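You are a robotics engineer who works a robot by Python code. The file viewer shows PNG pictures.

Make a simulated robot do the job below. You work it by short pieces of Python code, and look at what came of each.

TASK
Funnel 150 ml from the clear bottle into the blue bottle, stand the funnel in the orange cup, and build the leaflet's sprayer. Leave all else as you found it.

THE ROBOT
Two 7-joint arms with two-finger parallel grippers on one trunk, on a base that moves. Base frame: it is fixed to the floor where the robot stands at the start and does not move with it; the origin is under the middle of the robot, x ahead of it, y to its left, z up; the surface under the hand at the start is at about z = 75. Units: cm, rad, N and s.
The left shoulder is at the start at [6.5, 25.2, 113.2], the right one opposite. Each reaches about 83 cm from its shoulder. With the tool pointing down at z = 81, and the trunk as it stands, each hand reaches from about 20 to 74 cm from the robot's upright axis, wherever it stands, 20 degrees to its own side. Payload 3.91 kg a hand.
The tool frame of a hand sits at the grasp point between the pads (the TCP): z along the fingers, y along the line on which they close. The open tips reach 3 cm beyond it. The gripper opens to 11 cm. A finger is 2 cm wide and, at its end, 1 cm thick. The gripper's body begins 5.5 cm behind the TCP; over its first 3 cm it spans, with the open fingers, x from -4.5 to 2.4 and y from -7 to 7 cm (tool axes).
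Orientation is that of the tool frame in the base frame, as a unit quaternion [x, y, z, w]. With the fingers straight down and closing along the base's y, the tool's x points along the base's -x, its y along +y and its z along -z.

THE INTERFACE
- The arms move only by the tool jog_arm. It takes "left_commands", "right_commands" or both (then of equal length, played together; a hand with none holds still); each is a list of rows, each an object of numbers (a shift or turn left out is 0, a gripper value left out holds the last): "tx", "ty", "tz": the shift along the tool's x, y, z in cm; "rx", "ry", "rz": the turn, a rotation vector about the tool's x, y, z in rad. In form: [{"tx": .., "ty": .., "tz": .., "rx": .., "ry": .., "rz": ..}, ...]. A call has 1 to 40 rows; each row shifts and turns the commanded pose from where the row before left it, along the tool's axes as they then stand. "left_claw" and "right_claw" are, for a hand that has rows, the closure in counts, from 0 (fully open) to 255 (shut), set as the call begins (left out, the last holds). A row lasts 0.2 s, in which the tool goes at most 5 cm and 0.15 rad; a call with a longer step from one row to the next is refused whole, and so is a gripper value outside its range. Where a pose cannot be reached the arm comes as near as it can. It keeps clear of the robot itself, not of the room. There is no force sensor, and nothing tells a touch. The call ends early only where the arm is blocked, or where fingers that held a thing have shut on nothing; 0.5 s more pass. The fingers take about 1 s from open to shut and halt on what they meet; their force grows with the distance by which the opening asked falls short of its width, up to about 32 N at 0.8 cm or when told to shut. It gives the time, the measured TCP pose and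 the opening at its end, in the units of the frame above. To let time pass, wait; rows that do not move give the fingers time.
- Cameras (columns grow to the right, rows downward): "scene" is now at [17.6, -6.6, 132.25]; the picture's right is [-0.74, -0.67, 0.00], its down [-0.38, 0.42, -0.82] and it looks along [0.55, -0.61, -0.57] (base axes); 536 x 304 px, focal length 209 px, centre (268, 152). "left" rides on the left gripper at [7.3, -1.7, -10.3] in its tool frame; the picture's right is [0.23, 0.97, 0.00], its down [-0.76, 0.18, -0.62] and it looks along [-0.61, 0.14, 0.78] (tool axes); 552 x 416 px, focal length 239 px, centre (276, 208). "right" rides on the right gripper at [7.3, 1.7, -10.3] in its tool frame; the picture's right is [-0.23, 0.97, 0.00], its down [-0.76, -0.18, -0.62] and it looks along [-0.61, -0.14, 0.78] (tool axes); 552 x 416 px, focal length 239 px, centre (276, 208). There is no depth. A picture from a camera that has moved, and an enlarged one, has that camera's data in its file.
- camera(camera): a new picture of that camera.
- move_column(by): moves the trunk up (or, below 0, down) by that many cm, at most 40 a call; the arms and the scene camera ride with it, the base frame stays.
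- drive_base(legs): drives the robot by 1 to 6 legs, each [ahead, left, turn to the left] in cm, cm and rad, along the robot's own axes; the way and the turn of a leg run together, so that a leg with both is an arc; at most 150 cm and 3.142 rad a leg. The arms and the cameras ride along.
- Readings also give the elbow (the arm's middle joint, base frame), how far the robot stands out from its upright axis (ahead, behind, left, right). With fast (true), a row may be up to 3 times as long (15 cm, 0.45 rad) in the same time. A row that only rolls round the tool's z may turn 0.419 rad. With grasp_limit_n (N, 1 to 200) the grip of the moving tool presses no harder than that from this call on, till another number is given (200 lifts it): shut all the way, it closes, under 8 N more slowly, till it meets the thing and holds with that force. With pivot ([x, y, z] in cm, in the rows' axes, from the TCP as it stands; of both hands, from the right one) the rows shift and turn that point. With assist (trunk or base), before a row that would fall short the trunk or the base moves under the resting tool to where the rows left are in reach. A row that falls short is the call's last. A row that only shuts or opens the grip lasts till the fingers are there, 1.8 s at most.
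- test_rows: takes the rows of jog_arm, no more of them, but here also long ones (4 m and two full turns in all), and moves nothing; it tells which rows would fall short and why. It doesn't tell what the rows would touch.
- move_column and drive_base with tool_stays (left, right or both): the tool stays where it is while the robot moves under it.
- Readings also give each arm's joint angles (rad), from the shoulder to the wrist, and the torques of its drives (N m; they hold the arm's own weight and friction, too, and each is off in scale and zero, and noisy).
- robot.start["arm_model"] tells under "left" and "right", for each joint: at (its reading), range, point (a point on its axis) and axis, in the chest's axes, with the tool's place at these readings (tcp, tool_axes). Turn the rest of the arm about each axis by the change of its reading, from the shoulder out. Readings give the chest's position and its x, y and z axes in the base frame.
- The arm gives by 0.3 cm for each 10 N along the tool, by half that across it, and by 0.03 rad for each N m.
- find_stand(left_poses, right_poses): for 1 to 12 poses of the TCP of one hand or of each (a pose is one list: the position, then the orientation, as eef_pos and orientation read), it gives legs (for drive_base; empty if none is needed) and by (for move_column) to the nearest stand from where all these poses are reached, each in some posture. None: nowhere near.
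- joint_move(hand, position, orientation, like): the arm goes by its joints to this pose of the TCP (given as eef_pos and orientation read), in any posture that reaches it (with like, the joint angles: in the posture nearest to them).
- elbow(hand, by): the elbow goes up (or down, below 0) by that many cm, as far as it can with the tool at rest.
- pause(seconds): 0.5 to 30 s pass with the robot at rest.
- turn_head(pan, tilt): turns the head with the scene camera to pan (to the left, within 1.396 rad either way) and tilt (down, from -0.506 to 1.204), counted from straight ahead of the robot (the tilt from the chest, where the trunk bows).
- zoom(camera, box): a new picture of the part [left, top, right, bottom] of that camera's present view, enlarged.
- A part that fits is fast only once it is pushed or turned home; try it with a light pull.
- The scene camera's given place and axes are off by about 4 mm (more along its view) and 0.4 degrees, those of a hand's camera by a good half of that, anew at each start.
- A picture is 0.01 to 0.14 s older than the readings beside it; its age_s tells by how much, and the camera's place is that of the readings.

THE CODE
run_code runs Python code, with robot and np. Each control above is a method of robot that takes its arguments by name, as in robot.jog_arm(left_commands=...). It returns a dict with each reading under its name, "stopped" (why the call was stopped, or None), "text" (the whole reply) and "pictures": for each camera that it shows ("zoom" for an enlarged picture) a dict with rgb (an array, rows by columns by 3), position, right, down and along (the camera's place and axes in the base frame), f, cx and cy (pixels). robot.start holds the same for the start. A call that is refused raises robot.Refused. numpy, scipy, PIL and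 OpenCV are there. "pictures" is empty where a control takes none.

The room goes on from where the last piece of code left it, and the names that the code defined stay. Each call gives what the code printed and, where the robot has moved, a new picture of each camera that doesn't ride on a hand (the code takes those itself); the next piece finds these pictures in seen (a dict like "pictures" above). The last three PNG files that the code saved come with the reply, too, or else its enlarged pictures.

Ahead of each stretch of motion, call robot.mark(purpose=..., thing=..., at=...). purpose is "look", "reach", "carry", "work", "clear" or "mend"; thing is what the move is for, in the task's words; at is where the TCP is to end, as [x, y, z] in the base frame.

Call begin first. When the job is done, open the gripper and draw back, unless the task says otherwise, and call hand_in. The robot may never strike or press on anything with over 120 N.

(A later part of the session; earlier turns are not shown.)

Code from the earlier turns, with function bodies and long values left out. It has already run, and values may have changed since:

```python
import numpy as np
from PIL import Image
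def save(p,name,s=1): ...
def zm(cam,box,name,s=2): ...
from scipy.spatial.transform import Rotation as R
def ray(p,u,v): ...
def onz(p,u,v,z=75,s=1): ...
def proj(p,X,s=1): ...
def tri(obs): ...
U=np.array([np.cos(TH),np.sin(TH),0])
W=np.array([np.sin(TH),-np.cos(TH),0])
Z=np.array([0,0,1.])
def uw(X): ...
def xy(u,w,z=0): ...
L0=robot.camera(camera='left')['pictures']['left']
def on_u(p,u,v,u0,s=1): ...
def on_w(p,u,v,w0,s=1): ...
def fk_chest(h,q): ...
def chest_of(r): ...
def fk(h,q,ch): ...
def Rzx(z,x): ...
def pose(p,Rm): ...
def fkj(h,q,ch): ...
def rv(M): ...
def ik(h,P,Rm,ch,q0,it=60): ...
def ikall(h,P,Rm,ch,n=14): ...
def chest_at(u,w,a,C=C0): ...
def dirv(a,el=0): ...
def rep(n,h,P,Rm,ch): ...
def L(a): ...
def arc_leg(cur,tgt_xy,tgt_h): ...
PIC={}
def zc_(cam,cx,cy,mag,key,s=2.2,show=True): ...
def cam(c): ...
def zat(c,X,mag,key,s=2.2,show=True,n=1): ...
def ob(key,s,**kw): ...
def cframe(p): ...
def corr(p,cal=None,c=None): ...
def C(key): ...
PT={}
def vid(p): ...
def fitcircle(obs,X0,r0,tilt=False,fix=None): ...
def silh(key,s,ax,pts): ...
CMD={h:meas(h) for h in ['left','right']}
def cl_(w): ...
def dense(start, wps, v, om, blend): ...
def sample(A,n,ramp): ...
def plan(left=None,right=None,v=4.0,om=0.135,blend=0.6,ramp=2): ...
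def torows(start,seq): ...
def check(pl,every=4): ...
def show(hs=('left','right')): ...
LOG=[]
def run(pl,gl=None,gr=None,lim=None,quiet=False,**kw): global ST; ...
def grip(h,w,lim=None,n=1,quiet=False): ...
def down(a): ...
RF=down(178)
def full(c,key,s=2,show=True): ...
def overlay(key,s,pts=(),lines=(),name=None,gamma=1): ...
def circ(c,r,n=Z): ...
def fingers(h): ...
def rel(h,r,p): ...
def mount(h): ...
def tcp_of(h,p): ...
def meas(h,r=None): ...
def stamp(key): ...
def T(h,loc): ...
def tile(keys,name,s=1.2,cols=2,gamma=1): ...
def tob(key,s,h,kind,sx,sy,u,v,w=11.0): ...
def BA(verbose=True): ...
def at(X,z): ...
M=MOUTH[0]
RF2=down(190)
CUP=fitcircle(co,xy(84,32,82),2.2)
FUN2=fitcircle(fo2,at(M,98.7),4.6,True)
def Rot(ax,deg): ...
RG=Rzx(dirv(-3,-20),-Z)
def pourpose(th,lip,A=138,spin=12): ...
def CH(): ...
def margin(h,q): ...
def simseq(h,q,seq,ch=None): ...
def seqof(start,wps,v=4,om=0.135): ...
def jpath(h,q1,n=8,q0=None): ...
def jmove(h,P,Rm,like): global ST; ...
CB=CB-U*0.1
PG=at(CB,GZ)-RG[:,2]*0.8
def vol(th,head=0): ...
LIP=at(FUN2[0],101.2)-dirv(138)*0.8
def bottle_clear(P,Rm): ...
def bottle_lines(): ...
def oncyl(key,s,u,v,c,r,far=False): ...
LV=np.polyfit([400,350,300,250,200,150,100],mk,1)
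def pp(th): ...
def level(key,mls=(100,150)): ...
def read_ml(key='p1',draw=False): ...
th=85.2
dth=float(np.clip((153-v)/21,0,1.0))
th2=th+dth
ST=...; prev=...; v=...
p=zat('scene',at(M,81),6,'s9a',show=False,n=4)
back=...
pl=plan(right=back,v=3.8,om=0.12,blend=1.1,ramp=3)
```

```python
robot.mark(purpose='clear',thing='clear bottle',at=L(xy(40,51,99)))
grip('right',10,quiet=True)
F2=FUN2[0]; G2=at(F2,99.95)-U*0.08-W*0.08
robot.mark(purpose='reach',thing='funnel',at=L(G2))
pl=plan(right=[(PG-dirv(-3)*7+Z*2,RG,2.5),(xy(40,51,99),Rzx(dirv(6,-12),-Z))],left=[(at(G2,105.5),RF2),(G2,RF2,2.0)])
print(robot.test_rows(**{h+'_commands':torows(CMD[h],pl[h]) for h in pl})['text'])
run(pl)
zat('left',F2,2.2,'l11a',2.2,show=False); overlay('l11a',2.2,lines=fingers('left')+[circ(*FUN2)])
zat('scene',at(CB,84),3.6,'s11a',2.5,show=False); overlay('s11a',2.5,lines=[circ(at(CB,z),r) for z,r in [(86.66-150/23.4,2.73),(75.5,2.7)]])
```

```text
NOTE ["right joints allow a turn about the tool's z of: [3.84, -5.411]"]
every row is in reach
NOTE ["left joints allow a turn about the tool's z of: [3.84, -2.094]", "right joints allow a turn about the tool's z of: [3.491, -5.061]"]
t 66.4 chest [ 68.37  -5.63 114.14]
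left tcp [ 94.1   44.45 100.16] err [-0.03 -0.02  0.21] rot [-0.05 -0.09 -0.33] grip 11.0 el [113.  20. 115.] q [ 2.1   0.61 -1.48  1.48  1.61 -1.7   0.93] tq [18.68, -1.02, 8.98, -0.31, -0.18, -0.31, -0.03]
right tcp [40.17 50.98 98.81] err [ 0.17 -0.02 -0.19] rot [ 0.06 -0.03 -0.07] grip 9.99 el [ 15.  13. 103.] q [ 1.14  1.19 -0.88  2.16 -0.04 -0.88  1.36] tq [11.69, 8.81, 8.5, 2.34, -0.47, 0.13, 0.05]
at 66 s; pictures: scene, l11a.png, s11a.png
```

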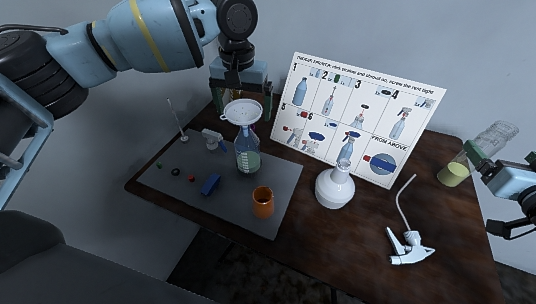

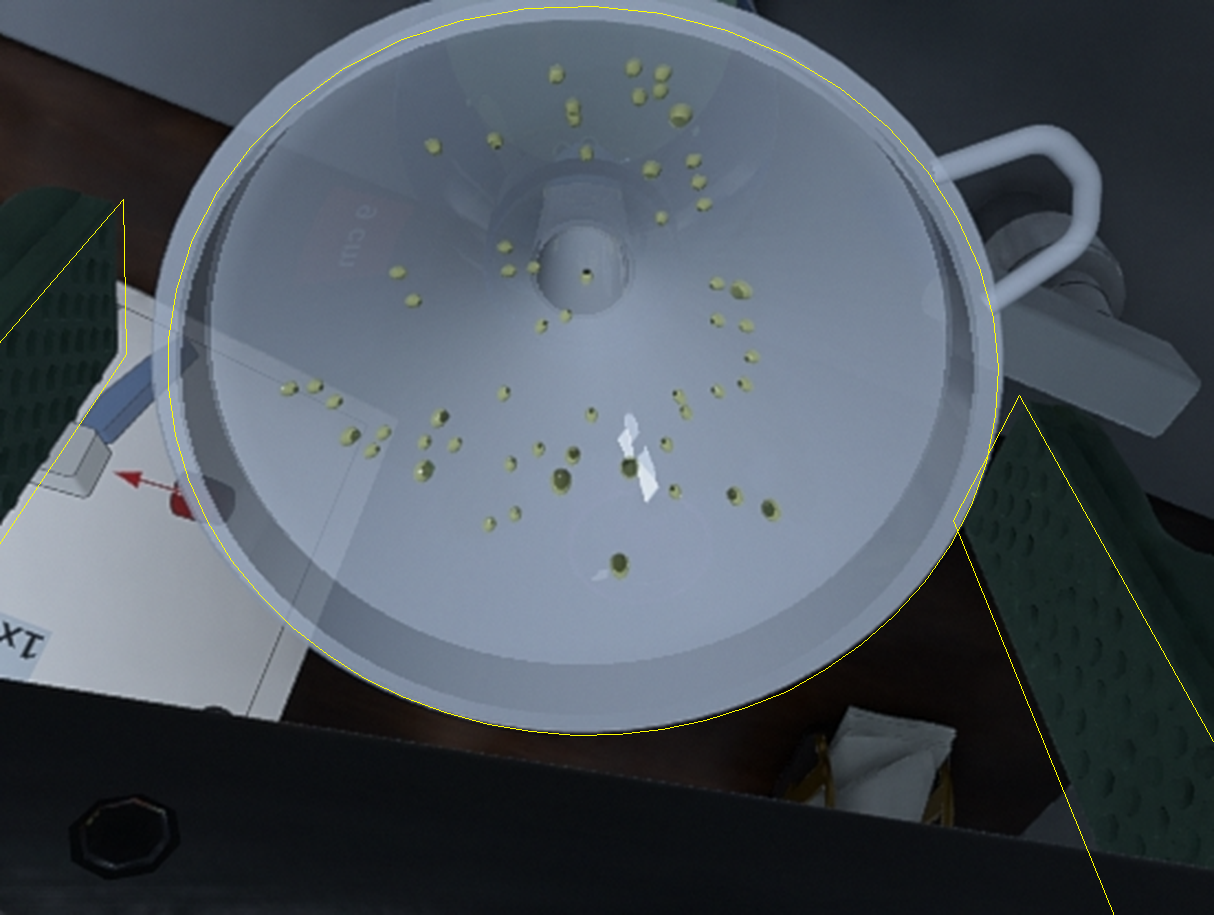

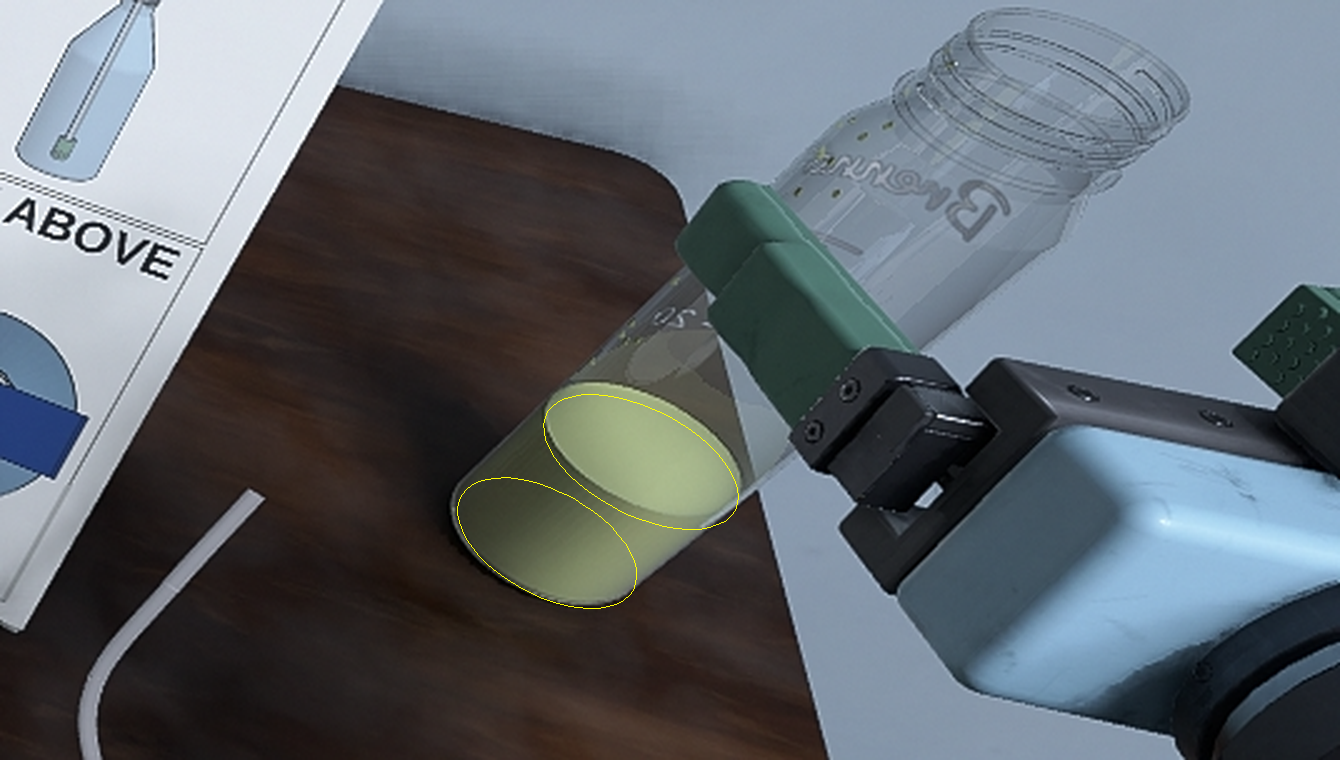

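```python
past={10.3:([67.39,44.65,96.41],[.09,.02,.02]),11.3:([67.7,45.14,96.41],[.07,.09,.11]),12.0:([67.7,45.14,96.45],[.07,.09,.15]),15.1:([94.13,44.3,107.67],[.04,.07,-.13]),16.7:([94.11,44.47,100.14],[.14,.14,.04]),17.2:([94.1,44.46,100.14],[.13,.13,.04]),19.0:([107.96,43.01,107.93],[-.04,.01,-.07]),66.4:([94.1,44.45,100.16],[-.03,-.02,.21])}
chm=(np.mean([l['chest position'] for l in LOG],0),R.from_matrix([np.array(l['chest axes']).T for l in LOG]).mean().as_matrix())
print('chest sd',np.std([l['chest position'] for l in LOG],0),np.std([l['chest axes'] for l in LOG],0).max())
for l in LOG:
    if l['time_s'] in past:
        c,e=map(np.array,past[l['time_s']]); cmd=c-e; P,Rm,_,_=fkj('left',l['left_joint angles'],chm)
        print(l['time_s'],'cam',e,'read',uw(l['left_eef_pos'])-cmd,'fk',uw(P)-cmd,'rot read',np.degrees(uw(rv(meas('left',l)[1]@(RF if l['time_s']<13 else RF2).T))),'rot fk',np.degrees(uw(rv(Rm@(RF if l['time_s']<13 else RF2).T))))
for l in LOG: print(l['time_s'],l['left_eef_pos'],l['left_joint angles'],l['right_eef_pos'])
for k in PIC:
    if PIC[k].get('cam')=='scene' and k[0]=='s' and k[-1]=='a': print(k,PIC[k]['position'],PIC[k]['along']*100,PIC[k]['right']*100)
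```

```text
chest sd [0.05 0.04 0.06] 0.0007654747266196473
10.3 cam [0.09 0.02 0.02] read [ 0.11 -0.16  0.12] fk [ 0.14 -0.06  0.12] rot read [0.18 0.15 0.09] rot fk [0.12 0.19 0.1 ]
11.3 cam [0.07 0.09 0.11] read [ 0.11 -0.14  0.09] fk [ 0.16 -0.04  0.14] rot read [ 0.07 -0.09  0.  ] rot fk [ 0.03 -0.16 -0.  ]
12.0 cam [0.07 0.09 0.15] read [ 0.1  -0.14  0.13] fk [ 0.16 -0.04  0.14] rot read [-0.01 -0.16  0.  ] rot fk [ 0.03 -0.16 -0.  ]
15.1 cam [ 0.04  0.07 -0.13] read [ 0.16 -0.11 -0.19] fk [ 0.24 -0.01 -0.23] rot read [-0.1  -0.06 -0.21] rot fk [-0.11  0.03 -0.34]
16.7 cam [0.14 0.14 0.04] read [ 0.18 -0.11  0.16] fk [ 0.16 -0.07  0.09] rot read [-0.1  -0.06 -0.21] rot fk [-0.12  0.03 -0.3 ]
17.2 cam [0.13 0.13 0.04] read [ 0.17 -0.12  0.16] fk [ 0.16 -0.07  0.09] rot read [-0.1  -0.06 -0.21] rot fk [-0.12  0.03 -0.3 ]
19.0 cam [-0.04  0.01 -0.07] read [ 0.   -0.03 -0.12] fk [ 0.1  -0.07  0.02] rot read [-0.19 -0.13 -0.21] rot fk [-0.06 -0.06 -0.33]
66.4 cam [-0.03 -0.02  0.21] read [0.15 0.08 0.17] fk [ 0.15 -0.04  0.06] rot read [-0.1  -0.06 -0.21] rot fk [ 0.    0.07 -0.27]
10.3 [56.63, -57.57, 96.51] [2.049, -0.054, -1.497, 1.105, 1.541, -1.642, 1.016] [24.95, -33.65, 110.39]
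11.3 [56.86, -58.07, 96.39] [2.046, -0.049, -1.494, 1.094, 1.538, -1.637, 0.998] [24.96, -33.65, 110.39]
12.0 [56.85, -58.07, 96.43] [2.046, -0.049, -1.494, 1.094, 1.538, -1.637, 0.998] [24.94, -33.64, 110.39]
15.1 [82.95, -62.84, 107.61] [2.225, 0.579, -1.445, 1.414, 1.686, -1.813, 0.918] [24.94, -33.65, 110.39]
16.7 [82.83, -62.91, 100.26] [2.119, 0.609, -1.503, 1.485, 1.62, -1.684, 0.941] [24.95, -33.65, 110.41]
17.2 [82.83, -62.9, 100.26] [2.119, 0.609, -1.503, 1.485, 1.62, -1.684, 0.941] [24.95, -33.65, 110.39]
19.0 [96.64, -64.59, 107.88] [2.241, 0.819, -1.457, 1.365, 1.653, -1.847, 0.625] [24.94, -33.65, 110.39]
24.4 [96.65, -64.63, 107.86] [2.241, 0.819, -1.457, 1.365, 1.651, -1.847, 0.628] [21.26, -69.8, 86.28]
25.6 [96.66, -64.63, 107.85] [2.241, 0.819, -1.457, 1.365, 1.651, -1.847, 0.628] [21.25, -69.82, 86.29]
32.1 [96.65, -64.66, 107.83] [2.241, 0.819, -1.457, 1.365, 1.651, -1.847, 0.628] [72.79, -69.65, 100.66]
38.2 [96.66, -64.66, 107.83] [2.239, 0.819, -1.459, 1.367, 1.651, -1.845, 0.627] [72.57, -69.58, 101.96]
47.4 [96.66, -64.65, 107.84] [2.239, 0.819, -1.459, 1.367, 1.651, -1.845, 0.627] [72.75, -69.72, 102.43]
54.6 [96.66, -64.65, 107.84] [2.239, 0.819, -1.459, 1.367, 1.651, -1.845, 0.627] [72.77, -69.72, 102.57]
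57.9 [96.66, -64.65, 107.84] [2.238, 0.819, -1.459, 1.367, 1.651, -1.843, 0.627] [72.94, -69.65, 100.54]
63.3 [96.67, -64.61, 107.88] [2.239, 0.819, -1.459, 1.367, 1.651, -1.845, 0.627] [21.42, -69.91, 86.23]
64.1 [96.66, -64.63, 107.84] [2.239, 0.819, -1.459, 1.367, 1.651, -1.845, 0.627] [21.47, -69.85, 86.13]
66.4 [82.89, -63.26, 100.12] [2.103, 0.606, -1.484, 1.475, 1.606, -1.695, 0.934] [28.66, -58.16, 99.01]
s1a [ 68.9  -23.33 130.21] [ 12.98 -64.82 -75.04] [-98.05 -19.63   0.  ]
s2a [ 68.89 -23.37 130.1 ] [ 12.98 -64.81 -75.04] [-98.05 -19.63   0.  ]
s3a [ 68.89 -23.37 130.1 ] [ 12.98 -64.81 -75.04] [-98.05 -19.63   0.  ]
s4a [ 68.89 -23.33 130.2 ] [ 12.97 -64.81 -75.04] [-98.05 -19.63   0.  ]
s5a [ 68.9  -23.35 130.15] [ 12.98 -64.81 -75.04] [-98.05 -19.63   0.  ]
s6a [ 68.9  -23.32 130.26] [ 12.97 -64.81 -75.04] [-98.05 -19.63   0.  ]
s7a [ 68.89 -23.36 130.13] [ 12.98 -64.81 -75.04] [-98.05 -19.63   0.  ]
s8a [ 68.89 -23.39 130.12] [ 12.98 -64.79 -75.06] [-98.05 -19.63  -0.01]
s9a [ 68.9  -23.31 130.31] [ 12.98 -64.8  -75.05] [-98.05 -19.63   0.  ]
s10a [ 68.91 -23.29 130.25] [ 12.97 -64.83 -75.03] [-98.05 -19.63   0.02]
s11a [ 68.89 -23.33 130.21] [ 12.98 -64.81 -75.04] [-98.05 -19.63   0.  ]
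at 66 s; pictures: none, as the robot has not moved
```

```python
SREF=dict(ch=chm,cam=np.array([68.895,-23.345,130.18]))
def CH():
    return (SREF['ch'][0]+np.array(robot.camera(camera='scene')['pictures']['scene']['position'])-SREF['cam'],SREF['ch'][1])
_mc={}
def meas(h,r=None):
    if r is not None: return np.array(r[h+'_eef_pos'],float), R.from_quat(r[h+'_orientation']).as_matrix()
    k=(h,ST['time_s'])
    if k not in _mc:
        a=tcp_of(h,robot.camera(camera=h)['pictures'][h]); b=meas(h,ST); c=fkj(h,ST[h+'_joint angles'],CH())[:2]
        _mc[k]=(.3*a[0]+.3*b[0]+.4*c[0],R.from_matrix([a[1],b[1],c[1]]).mean().as_matrix(),[uw(x[0]) for x in (a,b,c)])
    return _mc[k][0].copy(),_mc[k][1].copy()
def fuse(p,c):
    p=dict(p); p['cam']=c
    if c!='scene':
        P,Rm=meas(c); pos,Mm=mount(c); Fm=Rm@Mm; p.update(position=P+Rm@pos,right=Fm[:,0],down=Fm[:,1],along=Fm[:,2],fused=True)
    p['tcp']={h:meas(h) for h in ['left','right']}
    return p
def cam(c): return fuse(robot.camera(camera=c)['pictures'][c],c)
def zc_(c,cx,cy,mag,key,s=2.2,show=True):
    w,h=(536,304) if c=='scene' else (552,416)
    bw,bh=w/mag,h/mag; l=min(max(cx-bw/2,0),w-bw); t=min(max(cy-bh/2,0),h-bh)
    p=fuse(robot.zoom(camera=c,box=[l,t,l+bw,t+bh])['pictures']['zoom'],c); PIC[key]=p
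    if show: save(p,key+'.png',s)
    return p
CMD['left']=(CMD['left'][0]+xy(0.11,-0.03,0.0),CMD['left'][1]); CMD['right']=(CMD['right'][0]+xy(0.08,-0.02,-0.08),CMD['right'][1])
grip('left',0,lim=6)
robot.mark(purpose='carry',thing='funnel',at=L(at(CUP[0],88)))
P0=CMD['left'][0]; RF3=down(200)
pl=plan(left=[(at(P0,106.3),RF2,2.5),(at(CUP[0],103),RF3),(at(CUP[0],94.5),RF3,3)],v=3.5); check(pl,3); run(pl)
zat('scene',at(CUP[0],86),5,'s12a',2.5); zat('left',at(CUP[0],85),3,'l12a',2.2)
```

```text
NOTE ["left joints allow a turn about the tool's z of: [3.84, -2.094]"]
t 68.3 chest [ 68.38  -5.63 114.14]
left tcp [ 94.22  44.47 100.11] err [-0.02  0.03  0.16] rot [-0.05 -0.03 -0.27] grip 8.49 el [113.  20. 115.] q [ 2.1   0.61 -1.48  1.48  1.61 -1.7   0.93] tq [18.2, -1.04, 8.99, 0.03, -0.24, -0.26, -0.03]
left 12 rows
   2 tcp [ 94.1  44.3 104.7] wr [ 94.  44. 124.] el [113.  20. 117.] [ 2.17  0.59 -1.45  1.45  1.66 -1.77  0.94]
   5 tcp [ 88.8  38.3 104.5] wr [ 89.  38. 124.] el [113.  20. 117.] [ 2.18  0.6  -1.44  1.72  1.71 -1.76  1.3 ]
   8 tcp [ 84.2  32.9 100.4] wr [ 84.  33. 119.] el [112.  21. 116.] [ 2.12  0.58 -1.47  1.94  1.68 -1.68  1.62]
   11 tcp [84.1 32.9 94.5] wr [ 84.  33. 114.] el [113.  21. 113.] [ 2.03  0.58 -1.54  1.96  1.56 -1.6   1.62]
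every row is in reach
NOTE ["left joints allow a turn about the tool's z of: [4.538, -1.396]"]
t 71.2 chest [ 68.37  -5.63 114.17]
left tcp [84.06 32.9  94.62] err [-0.05  0.04  0.12] rot [-0.08  0.19  0.02] grip 8.48 el [112.  21. 113.] q [ 2.04  0.58 -1.56  1.96  1.57 -1.58  1.62] tq [15.57, -0.7, 9.15, 0.45, -0.24, -0.28, 0.06]
at 71 s; pictures: scene, s12a.png, l12a.png
```

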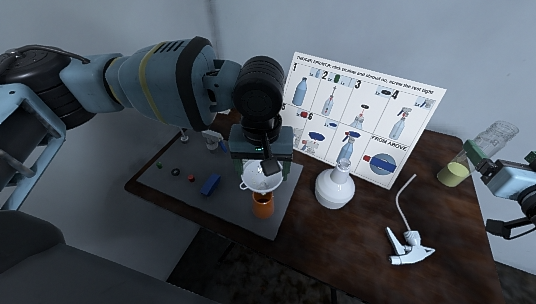

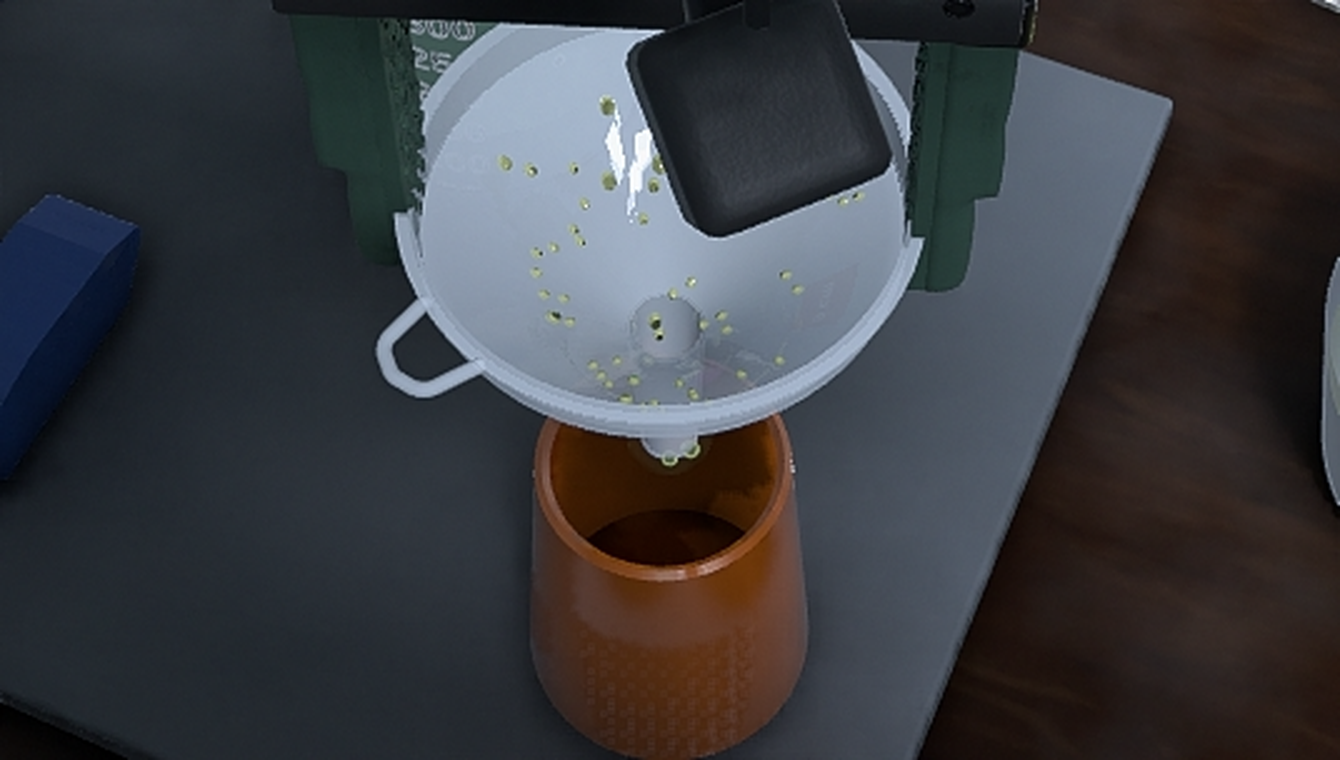

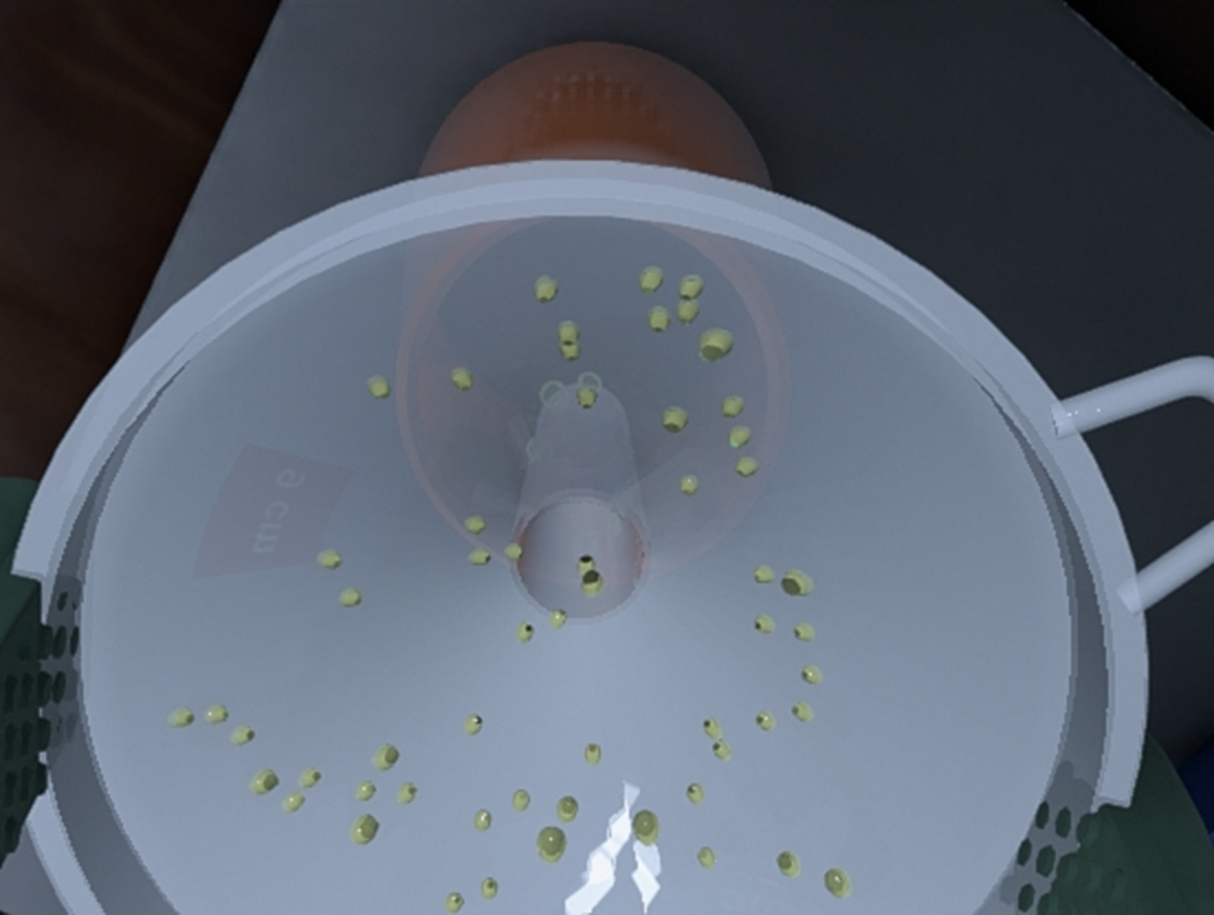

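```python
PC=at(CUP[0],87.85)+U*0.05
run(plan(left=[(PC,RF3,2.0)]))
robot.mark(purpose='clear',thing='funnel',at=L(at(PC,93)))
grip('left',11,quiet=True)
zat('scene',at(CUP[0],85),5,'s13a',2.5)
SP=at(PT['strn'],85); RS=down(180)
pl=plan(left=[(at(PC,92.8),RF3),(xy(108,33,91),down(188)),(SP,RS)]); check(pl,2)
check(plan(left=[(at(PC,92.8),RF3),(xy(108,33,91),down(188)),(SP,RS),(at(SP,79.3),RS),(at(SP,92),RS),(xy(120.6,45.9,98),RS)]),2)
```

```text
NOTE ["left joints allow a turn about the tool's z of: [4.538, -1.396]"]
t 72.7 chest [ 68.38  -5.65 114.18]
left tcp [84.18 32.83 87.84] err [ 0.02 -0.04 -0.01] rot [-0.11  0.21  0.02] grip 8.48 el [112.  21. 110.] q [ 1.94  0.58 -1.64  1.94  1.44 -1.49  1.61] tq [15.09, -0.87, 8.64, 0.81, 0.03, -0.26, -0.02]
NOTE ["left joints allow a turn about the tool's z of: [4.538, -1.396]"]
left 13 rows
   1 tcp [84.7 32.9 91.2] wr [ 85.  33. 110.] el [113.  21. 112.] [ 1.99  0.6  -1.6   1.96  1.51 -1.53  1.6 ]
   3 tcp [90.8 32.9 92.3] wr [ 91.  33. 111.] el [117.  17. 112.] [ 2.01  0.77 -1.59  2.    1.53 -1.54  1.42]
   5 tcp [98.6 32.9 91.7] wr [ 99.  33. 111.] el [121.  12. 112.] [ 2.    0.96 -1.6   1.99  1.52 -1.52  1.15]
   7 tcp [106.3  33.   91. ] wr [106.  33. 110.] el [124.   8. 112.] [ 1.99  1.11 -1.6   1.92  1.52 -1.5   0.86]
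   9 tcp [113.6  32.9  88.3] wr [114.  33. 107.] el [125.   5. 112.] [ 1.95  1.21 -1.63  1.79  1.5  -1.44  0.56]
   11 tcp [119.7  32.9  85.4] wr [120.  33. 104.] el [125.   3. 111.] [ 1.9   1.25 -1.65  1.64  1.51 -1.36  0.3 ]
   12 tcp [120.6  32.9  85. ] wr [121.  33. 104.] el [125.   3. 111.] [ 1.89  1.25 -1.65  1.61  1.51 -1.35  0.26]
every row is in reach
left 21 rows
   1 tcp [84.7 32.9 91.2] wr [ 85.  33. 110.] el [113.  21. 112.] [ 1.99  0.6  -1.6   1.96  1.51 -1.53  1.6 ]
   3 tcp [91.1 32.9 92.3] wr [ 91.  33. 111.] el [117.  17. 112.] [ 2.01  0.77 -1.59  2.    1.53 -1.54  1.41]
   5 tcp [99.1 32.9 91.7] wr [ 99.  33. 111.] el [121.  12. 112.] [ 2.    0.97 -1.6   1.99  1.52 -1.52  1.13]
   7 tcp [107.   33.   90.9] wr [107.  33. 110.] el [124.   7. 112.] [ 1.99  1.12 -1.61  1.91  1.52 -1.5   0.83]
   9 tcp [114.3  32.9  88. ] wr [114.  33. 107.] el [125.   4. 112.] [ 1.94  1.21 -1.63  1.78  1.5  -1.43  0.53]
   11 tcp [120.1  32.9  83.8] wr [120.  33. 103.] el [125.   3. 111.] [ 1.87  1.24 -1.66  1.61  1.5  -1.32  0.28]
   13 tcp [120.6  32.9  82.7] wr [121.  33. 102.] el [125.   4. 110.] [ 1.85  1.23 -1.67  1.59  1.5  -1.29  0.26]
   15 tcp [120.6  33.2  90.2] wr [121.  33. 109.] el [126.   3. 112.] [ 1.98  1.26 -1.61  1.63  1.54 -1.47  0.26]
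   17 tcp [120.6  38.7  94.7] wr [121.  39. 114.] el [124.   8. 113.] [ 2.05  1.1  -1.57  1.41  1.57 -1.58  0.2 ]
   19 tcp [120.6  45.   97.6] wr [121.  45. 117.] el [120.  14. 115.] [ 2.1   0.88 -1.56  1.06  1.58 -1.63  0.07]
   20 tcp [120.6  45.9  98. ] wr [121.  46. 117.] el [119.  15. 115.] [ 2.11  0.84 -1.56  0.99  1.57 -1.64  0.04]
every row is in reach
at 74 s; pictures: scene, s13a.png
```

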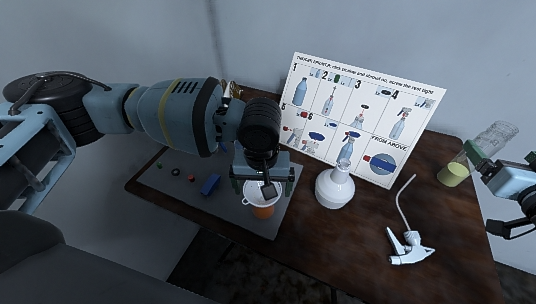

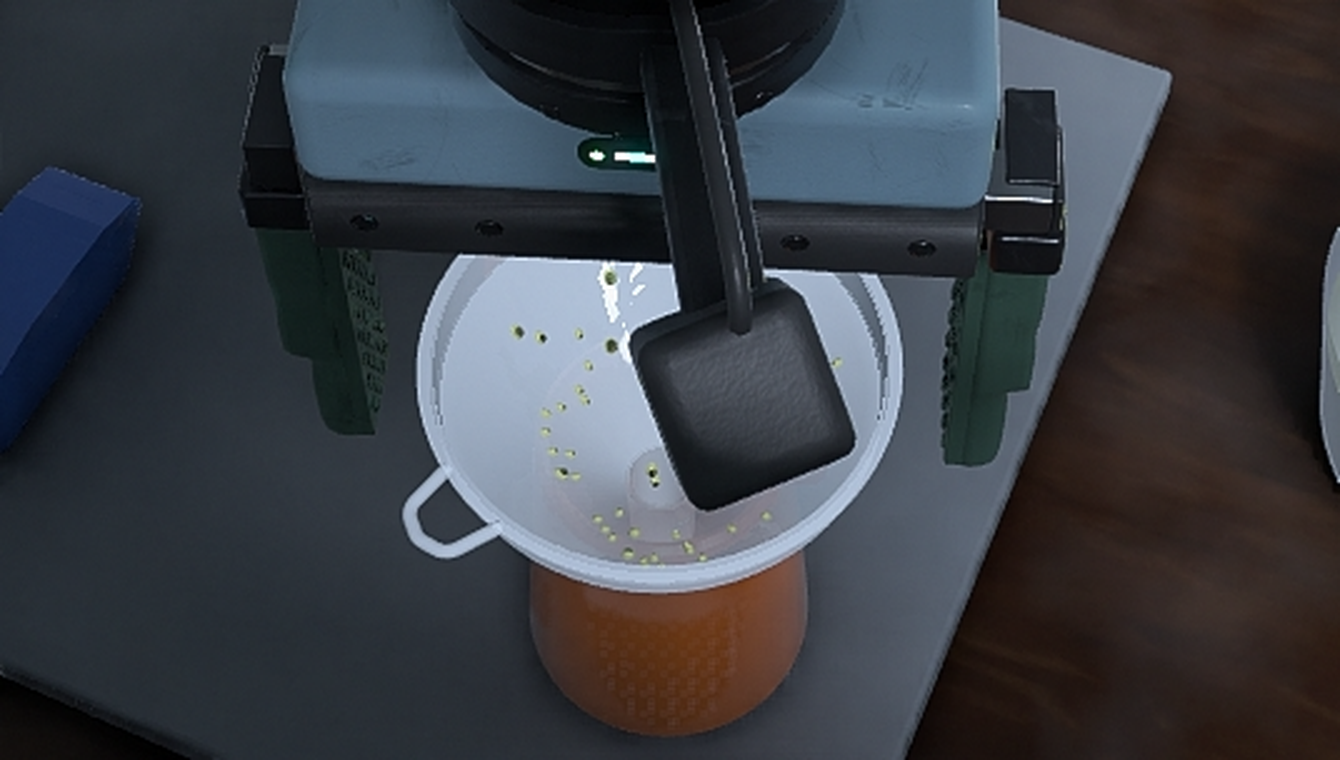

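```python
TB=xy(120.6,45.9); dH=dirv(-60,-10)
def align(Rm,znew):
    z0=Rm[:,2]; ax=np.cross(z0,znew); return Rot(ax,np.degrees(np.arccos(np.clip(z0@znew,-1,1))))@Rm
RHL=align(RS,dH); PHL=xy(88,43,107)
wl=[(at(SP,79.3),RS),(at(SP,92),RS),(at(TB,98),RS),(at(TB,95),RS),(at(TB,102),RS),(xy(108,44,112),align(RS,dirv(-60,-55))),(PHL,RHL),(PHL-dH*5,RHL),(xy(108,35,100),RS),(xy(114,33,80),RS),(xy(110,35,95),RS),(at(M,101),RF2),(at(M,98),RF2)]
sq=seqof((SP,RS),wl)
sol=ikall('left',SP,RS,CH(),120); sol=[s for s in sol if s[0][5]<0 and s[0][1]<1.5 and s[0][4]>0]; sol.sort(key=lambda s:s[1][3][2])
ch=CH()
for q,pts,m in sol:
    o,ok=simseq('left',q,sq,ch); print(q,uw(pts[3]).round(),ok,len(o),'max el u',max(uw(x[1][3])[0] for x in o).round(1) if o else '',np.min([margin('left',x[0]) for x in o],0) if o else '')
```

```text
[ 0.94  0.77 -0.08  1.61  0.81 -2.   -0.02] [118.   4.  93.] True 49 max el u 122.8 [1.14 0.9  1.55 0.56 1.27 0.01 2.09]
[ 0.95  0.85 -0.18  1.61  0.91 -1.93  0.05] [120.   3.  95.] True 49 max el u 123.0 [1.15 0.93 1.55 0.56 1.25 0.01 2.09]
[ 0.96  0.86 -0.19  1.61  0.93 -1.92  0.05] [120.   3.  95.] True 49 max el u 123.0 [1.14 0.92 1.56 0.56 1.24 0.01 2.1 ]
[ 0.96  0.89 -0.22  1.61  0.96 -1.9   0.07] [120.   3.  96.] True 49 max el u 123.0 [1.15 0.93 1.56 0.56 1.25 0.01 2.1 ]
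[ 0.96  0.89 -0.23  1.61  0.96 -1.9   0.07] [120.   3.  96.] True 49 max el u 122.9 [1.15 0.92 1.56 0.56 1.25 0.   2.1 ]
[ 0.97  0.91 -0.25  1.61  0.98 -1.89  0.08] [121.   3.  96.] True 49 max el u 123.0 [1.14 0.92 1.57 0.56 1.24 0.01 2.1 ]
[ 0.98  0.93 -0.28  1.61  1.   -1.87  0.1 ] [121.   3.  97.] True 49 max el u 123.0 [1.15 0.92 1.56 0.56 1.25 0.01 2.1 ]
[ 1.    0.96 -0.33  1.61  1.04 -1.84  0.12] [121.   3.  97.] True 49 max el u 122.8 [1.14 0.9  1.55 0.56 1.27 0.01 2.09]
[ 1.01  0.98 -0.36  1.61  1.06 -1.82  0.13] [122.   3.  98.] True 49 max el u 123.0 [1.14 0.93 1.55 0.56 1.25 0.01 2.09]
[ 1.01  0.98 -0.37  1.61  1.07 -1.81  0.13] [122.   3.  98.] True 49 max el u 123.0 [1.14 0.92 1.57 0.56 1.24 0.01 2.1 ]
[ 1.03  1.   -0.4   1.61  1.09 -1.79  0.14] [122.   3.  99.] True 49 max el u 123.0 [1.14 0.92 1.57 0.56 1.24 0.01 2.1 ]
[ 1.04  1.02 -0.43  1.61  1.11 -1.78  0.15] [122.   2.  99.] True 49 max el u 122.8 [1.14 0.9  1.55 0.56 1.27 0.01 2.09]
[ 1.04  1.02 -0.44  1.61  1.11 -1.77  0.15] [123.   2.  99.] True 49 max el u 122.9 [1.13 0.91 1.57 0.56 1.26 0.01 2.1 ]
[ 1.08  1.06 -0.51  1.61  1.16 -1.73  0.17] [123.   2. 100.] True 49 max el u 123.3 [1.14 0.93 1.56 0.56 1.23 0.01 2.1 ]
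[ 1.09  1.07 -0.54  1.61  1.17 -1.72  0.18] [123.   2. 101.] True 49 max el u 123.4 [1.13 0.91 1.57 0.56 1.26 0.01 2.1 ]
[ 1.23  1.15 -0.77  1.61  1.27 -1.62  0.21] [124.   2. 103.] True 49 max el u 124.5 [1.13 0.92 1.57 0.56 1.25 0.   2.1 ]
[ 1.25  1.16 -0.79  1.61  1.28 -1.61  0.22] [124.   2. 104.] True 49 max el u 124.6 [1.12 0.93 1.55 0.56 1.23 0.02 2.09]
[ 1.37  1.2  -0.97  1.61  1.34 -1.54  0.23] [125.   2. 106.] True 49 max el u 125.0 [1.07 0.92 1.57 0.56 1.11 0.01 2.1 ]
[ 1.44  1.21 -1.06  1.61  1.37 -1.51  0.24] [125.   2. 106.] True 49 max el u 125.2 [1.04 0.93 1.48 0.56 1.04 0.02 2.1 ]
[ 1.5   1.22 -1.14  1.61  1.39 -1.49  0.25] [125.   2. 107.] True 49 max el u 125.3 [1.01 0.94 1.39 0.56 0.97 0.05 2.08]
[ 1.52  1.23 -1.17  1.61  1.4  -1.48  0.25] [125.   3. 107.] True 49 max el u 125.3 [1.   0.95 1.37 0.56 0.95 0.06 2.08]
[ 1.8   1.25 -1.54  1.61  1.49 -1.38  0.26] [125.   3. 110.] True 49 max el u 125.6 [0.84 1.   1.   0.56 0.67 0.24 2.05]
[ 1.83  1.25 -1.57  1.61  1.49 -1.37  0.26] [125.   3. 110.] True 49 max el u 125.6 [0.83 1.01 0.96 0.56 0.64 0.26 2.05]
[ 1.85  1.25 -1.59  1.61  1.5  -1.36  0.26] [125.   3. 111.] True 49 max el u 125.6 [0.81 1.01 0.94 0.56 0.63 0.27 2.05]
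[ 1.87  1.25 -1.62  1.61  1.5  -1.36  0.26] [125.   3. 111.] True 49 max el u 125.6 [0.8  1.01 0.92 0.56 0.61 0.28 2.05]
[ 2.03  1.24 -1.82  1.61  1.55 -1.3   0.26] [125.   3. 112.] True 49 max el u 125.6 [0.69 1.01 0.72 0.56 0.47 0.36 2.06]
[ 2.34  1.18 -2.24  1.61  1.67 -1.17  0.26] [125.   5. 116.] True 49 max el u 125.2 [0.41 0.96 0.3  0.56 0.21 0.5  2.11]
[ 2.38  1.17 -2.31  1.61  1.7  -1.14  0.26] [125.   5. 116.] True 49 max el u 125.2 [0.35 0.94 0.24 0.56 0.18 0.52 2.12]
[ 2.43  1.15 -2.37  1.61  1.72 -1.12  0.25] [125.   5. 117.] True 49 max el u 125.1 [0.31 0.93 0.18 0.56 0.14 0.54 2.13]
[ 2.44  1.14 -2.4   1.61  1.73 -1.11  0.25] [125.   5. 117.] True 49 max el u 125.1 [0.28 0.92 0.16 0.56 0.13 0.55 2.14]
[ 2.52  1.11 -2.51  1.61  1.78 -1.06  0.24] [124.   6. 119.] True 49 max el u 125.0 [0.2  0.88 0.05 0.56 0.06 0.58 2.17]
[ 2.54  1.09 -2.57  1.61  1.81 -1.03  0.23] [124.   6. 119.] True 49 max el u 125.0 [0.16 0.86 0.   0.56 0.04 0.6  2.19]
at 74 s; pictures: none, as the robot has not moved
```

```python
robot.mark(purpose='look',thing='floor and table legs',at=L(CMD['left'][0]))
ST=robot.turn_head(pan=-0.2,tilt=1.2); print(ST['stands out'])
p=robot.camera(camera='scene')['pictures']['scene']; p['cam']='scene'; PIC['S14']=p; print(uw(p['position']))
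overlay('S14',2.5,gamma=0.55,lines=[circ(xy(67.9,-10.2,0),30),circ(xy(67.9,-10.2,30),30)])
p=robot.zoom(camera='scene',box=[70,150,400,304])['pictures']['zoom']; p['cam']='scene'; PIC['s14a']=p; overlay('s14a',2.5,gamma=0.55)
for (u,v) in [(415,705),(500,570)]: print('wall',uw(onz(C('S1'),u,v,0,2.5)))
for (u,v) in [(95,270),(228,203),(160,238)]: print('wall',uw(onz(C('S0'),u,v,0)))
```

```text
[61.1, 29.2, 47.2, 62.9]
[ 68.61   6.77 127.86]
wall [131.18   7.31   0.  ]
wall [131.77  38.87   0.  ]
wall [132.48 -45.67   0.  ]
wall [133.02  44.64   0.  ]
wall [132.1   -8.23   0.  ]
at 75 s; pictures: scene, S14.png, s14a.png
```

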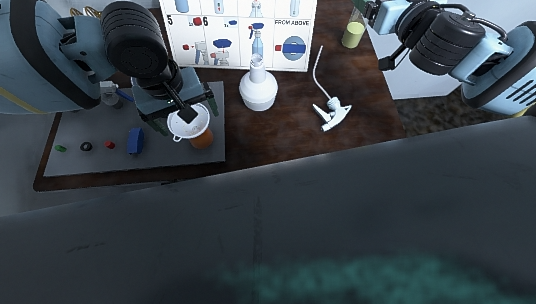

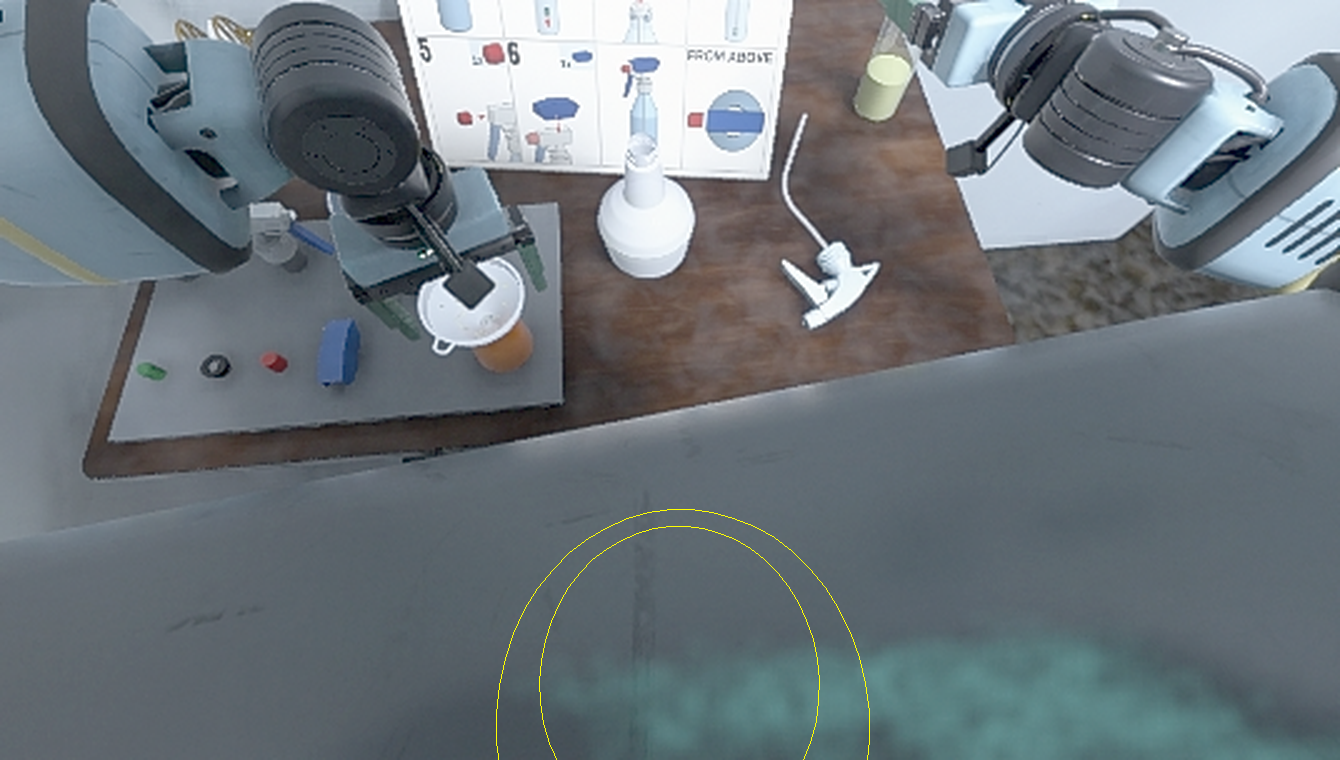

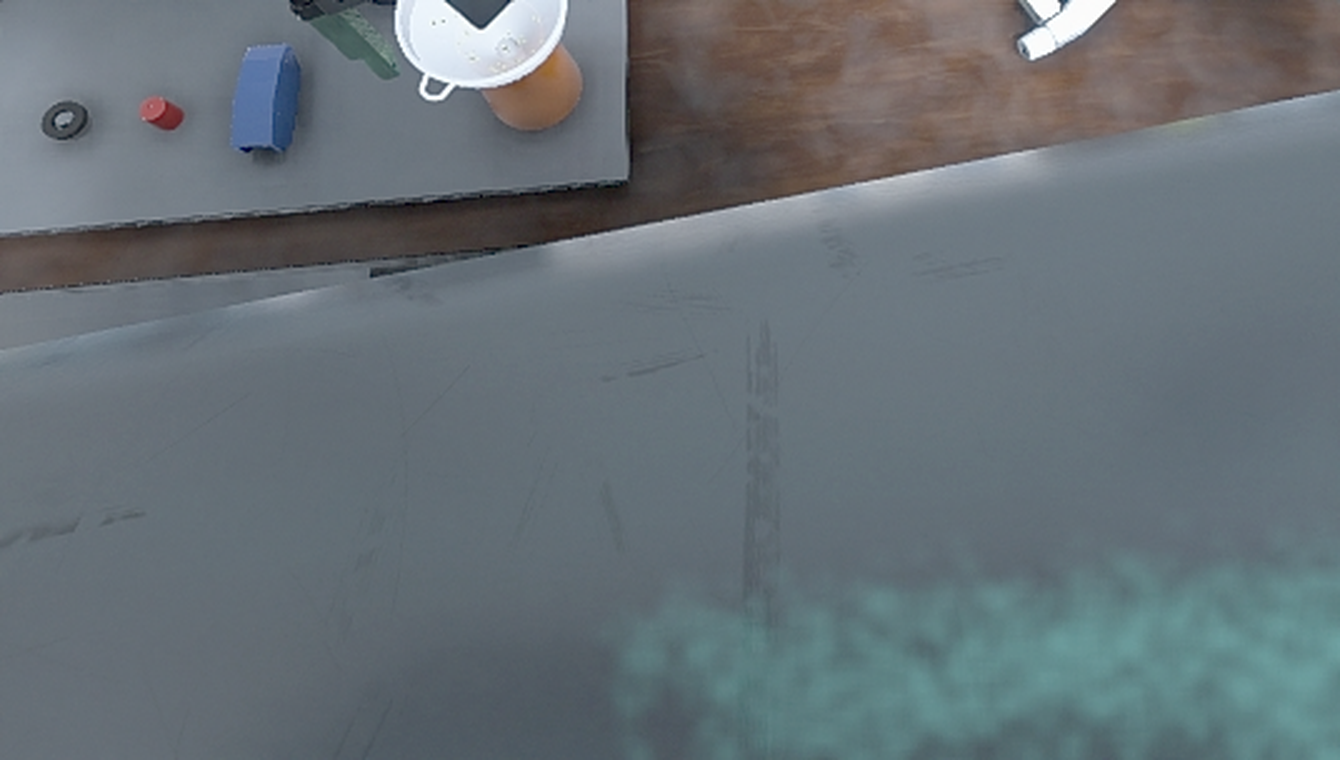

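```python
L0['cam']='left'; PIC['L0']=L0
grid=[[xy(u,w,0) for w in np.linspace(-10,90,11)] for u in (40,60,80,100,120)]+[[xy(u,w,0) for u in np.linspace(30,130,11)] for w in (20,40,60)]
overlay('S1',2.5,gamma=0.45,lines=grid); overlay('S0',2.5,gamma=0.45,lines=grid); overlay('L0',2,gamma=0.45,lines=grid)
```

```text
at 75 s; pictures: S1.png, S0.png, L0.png
```

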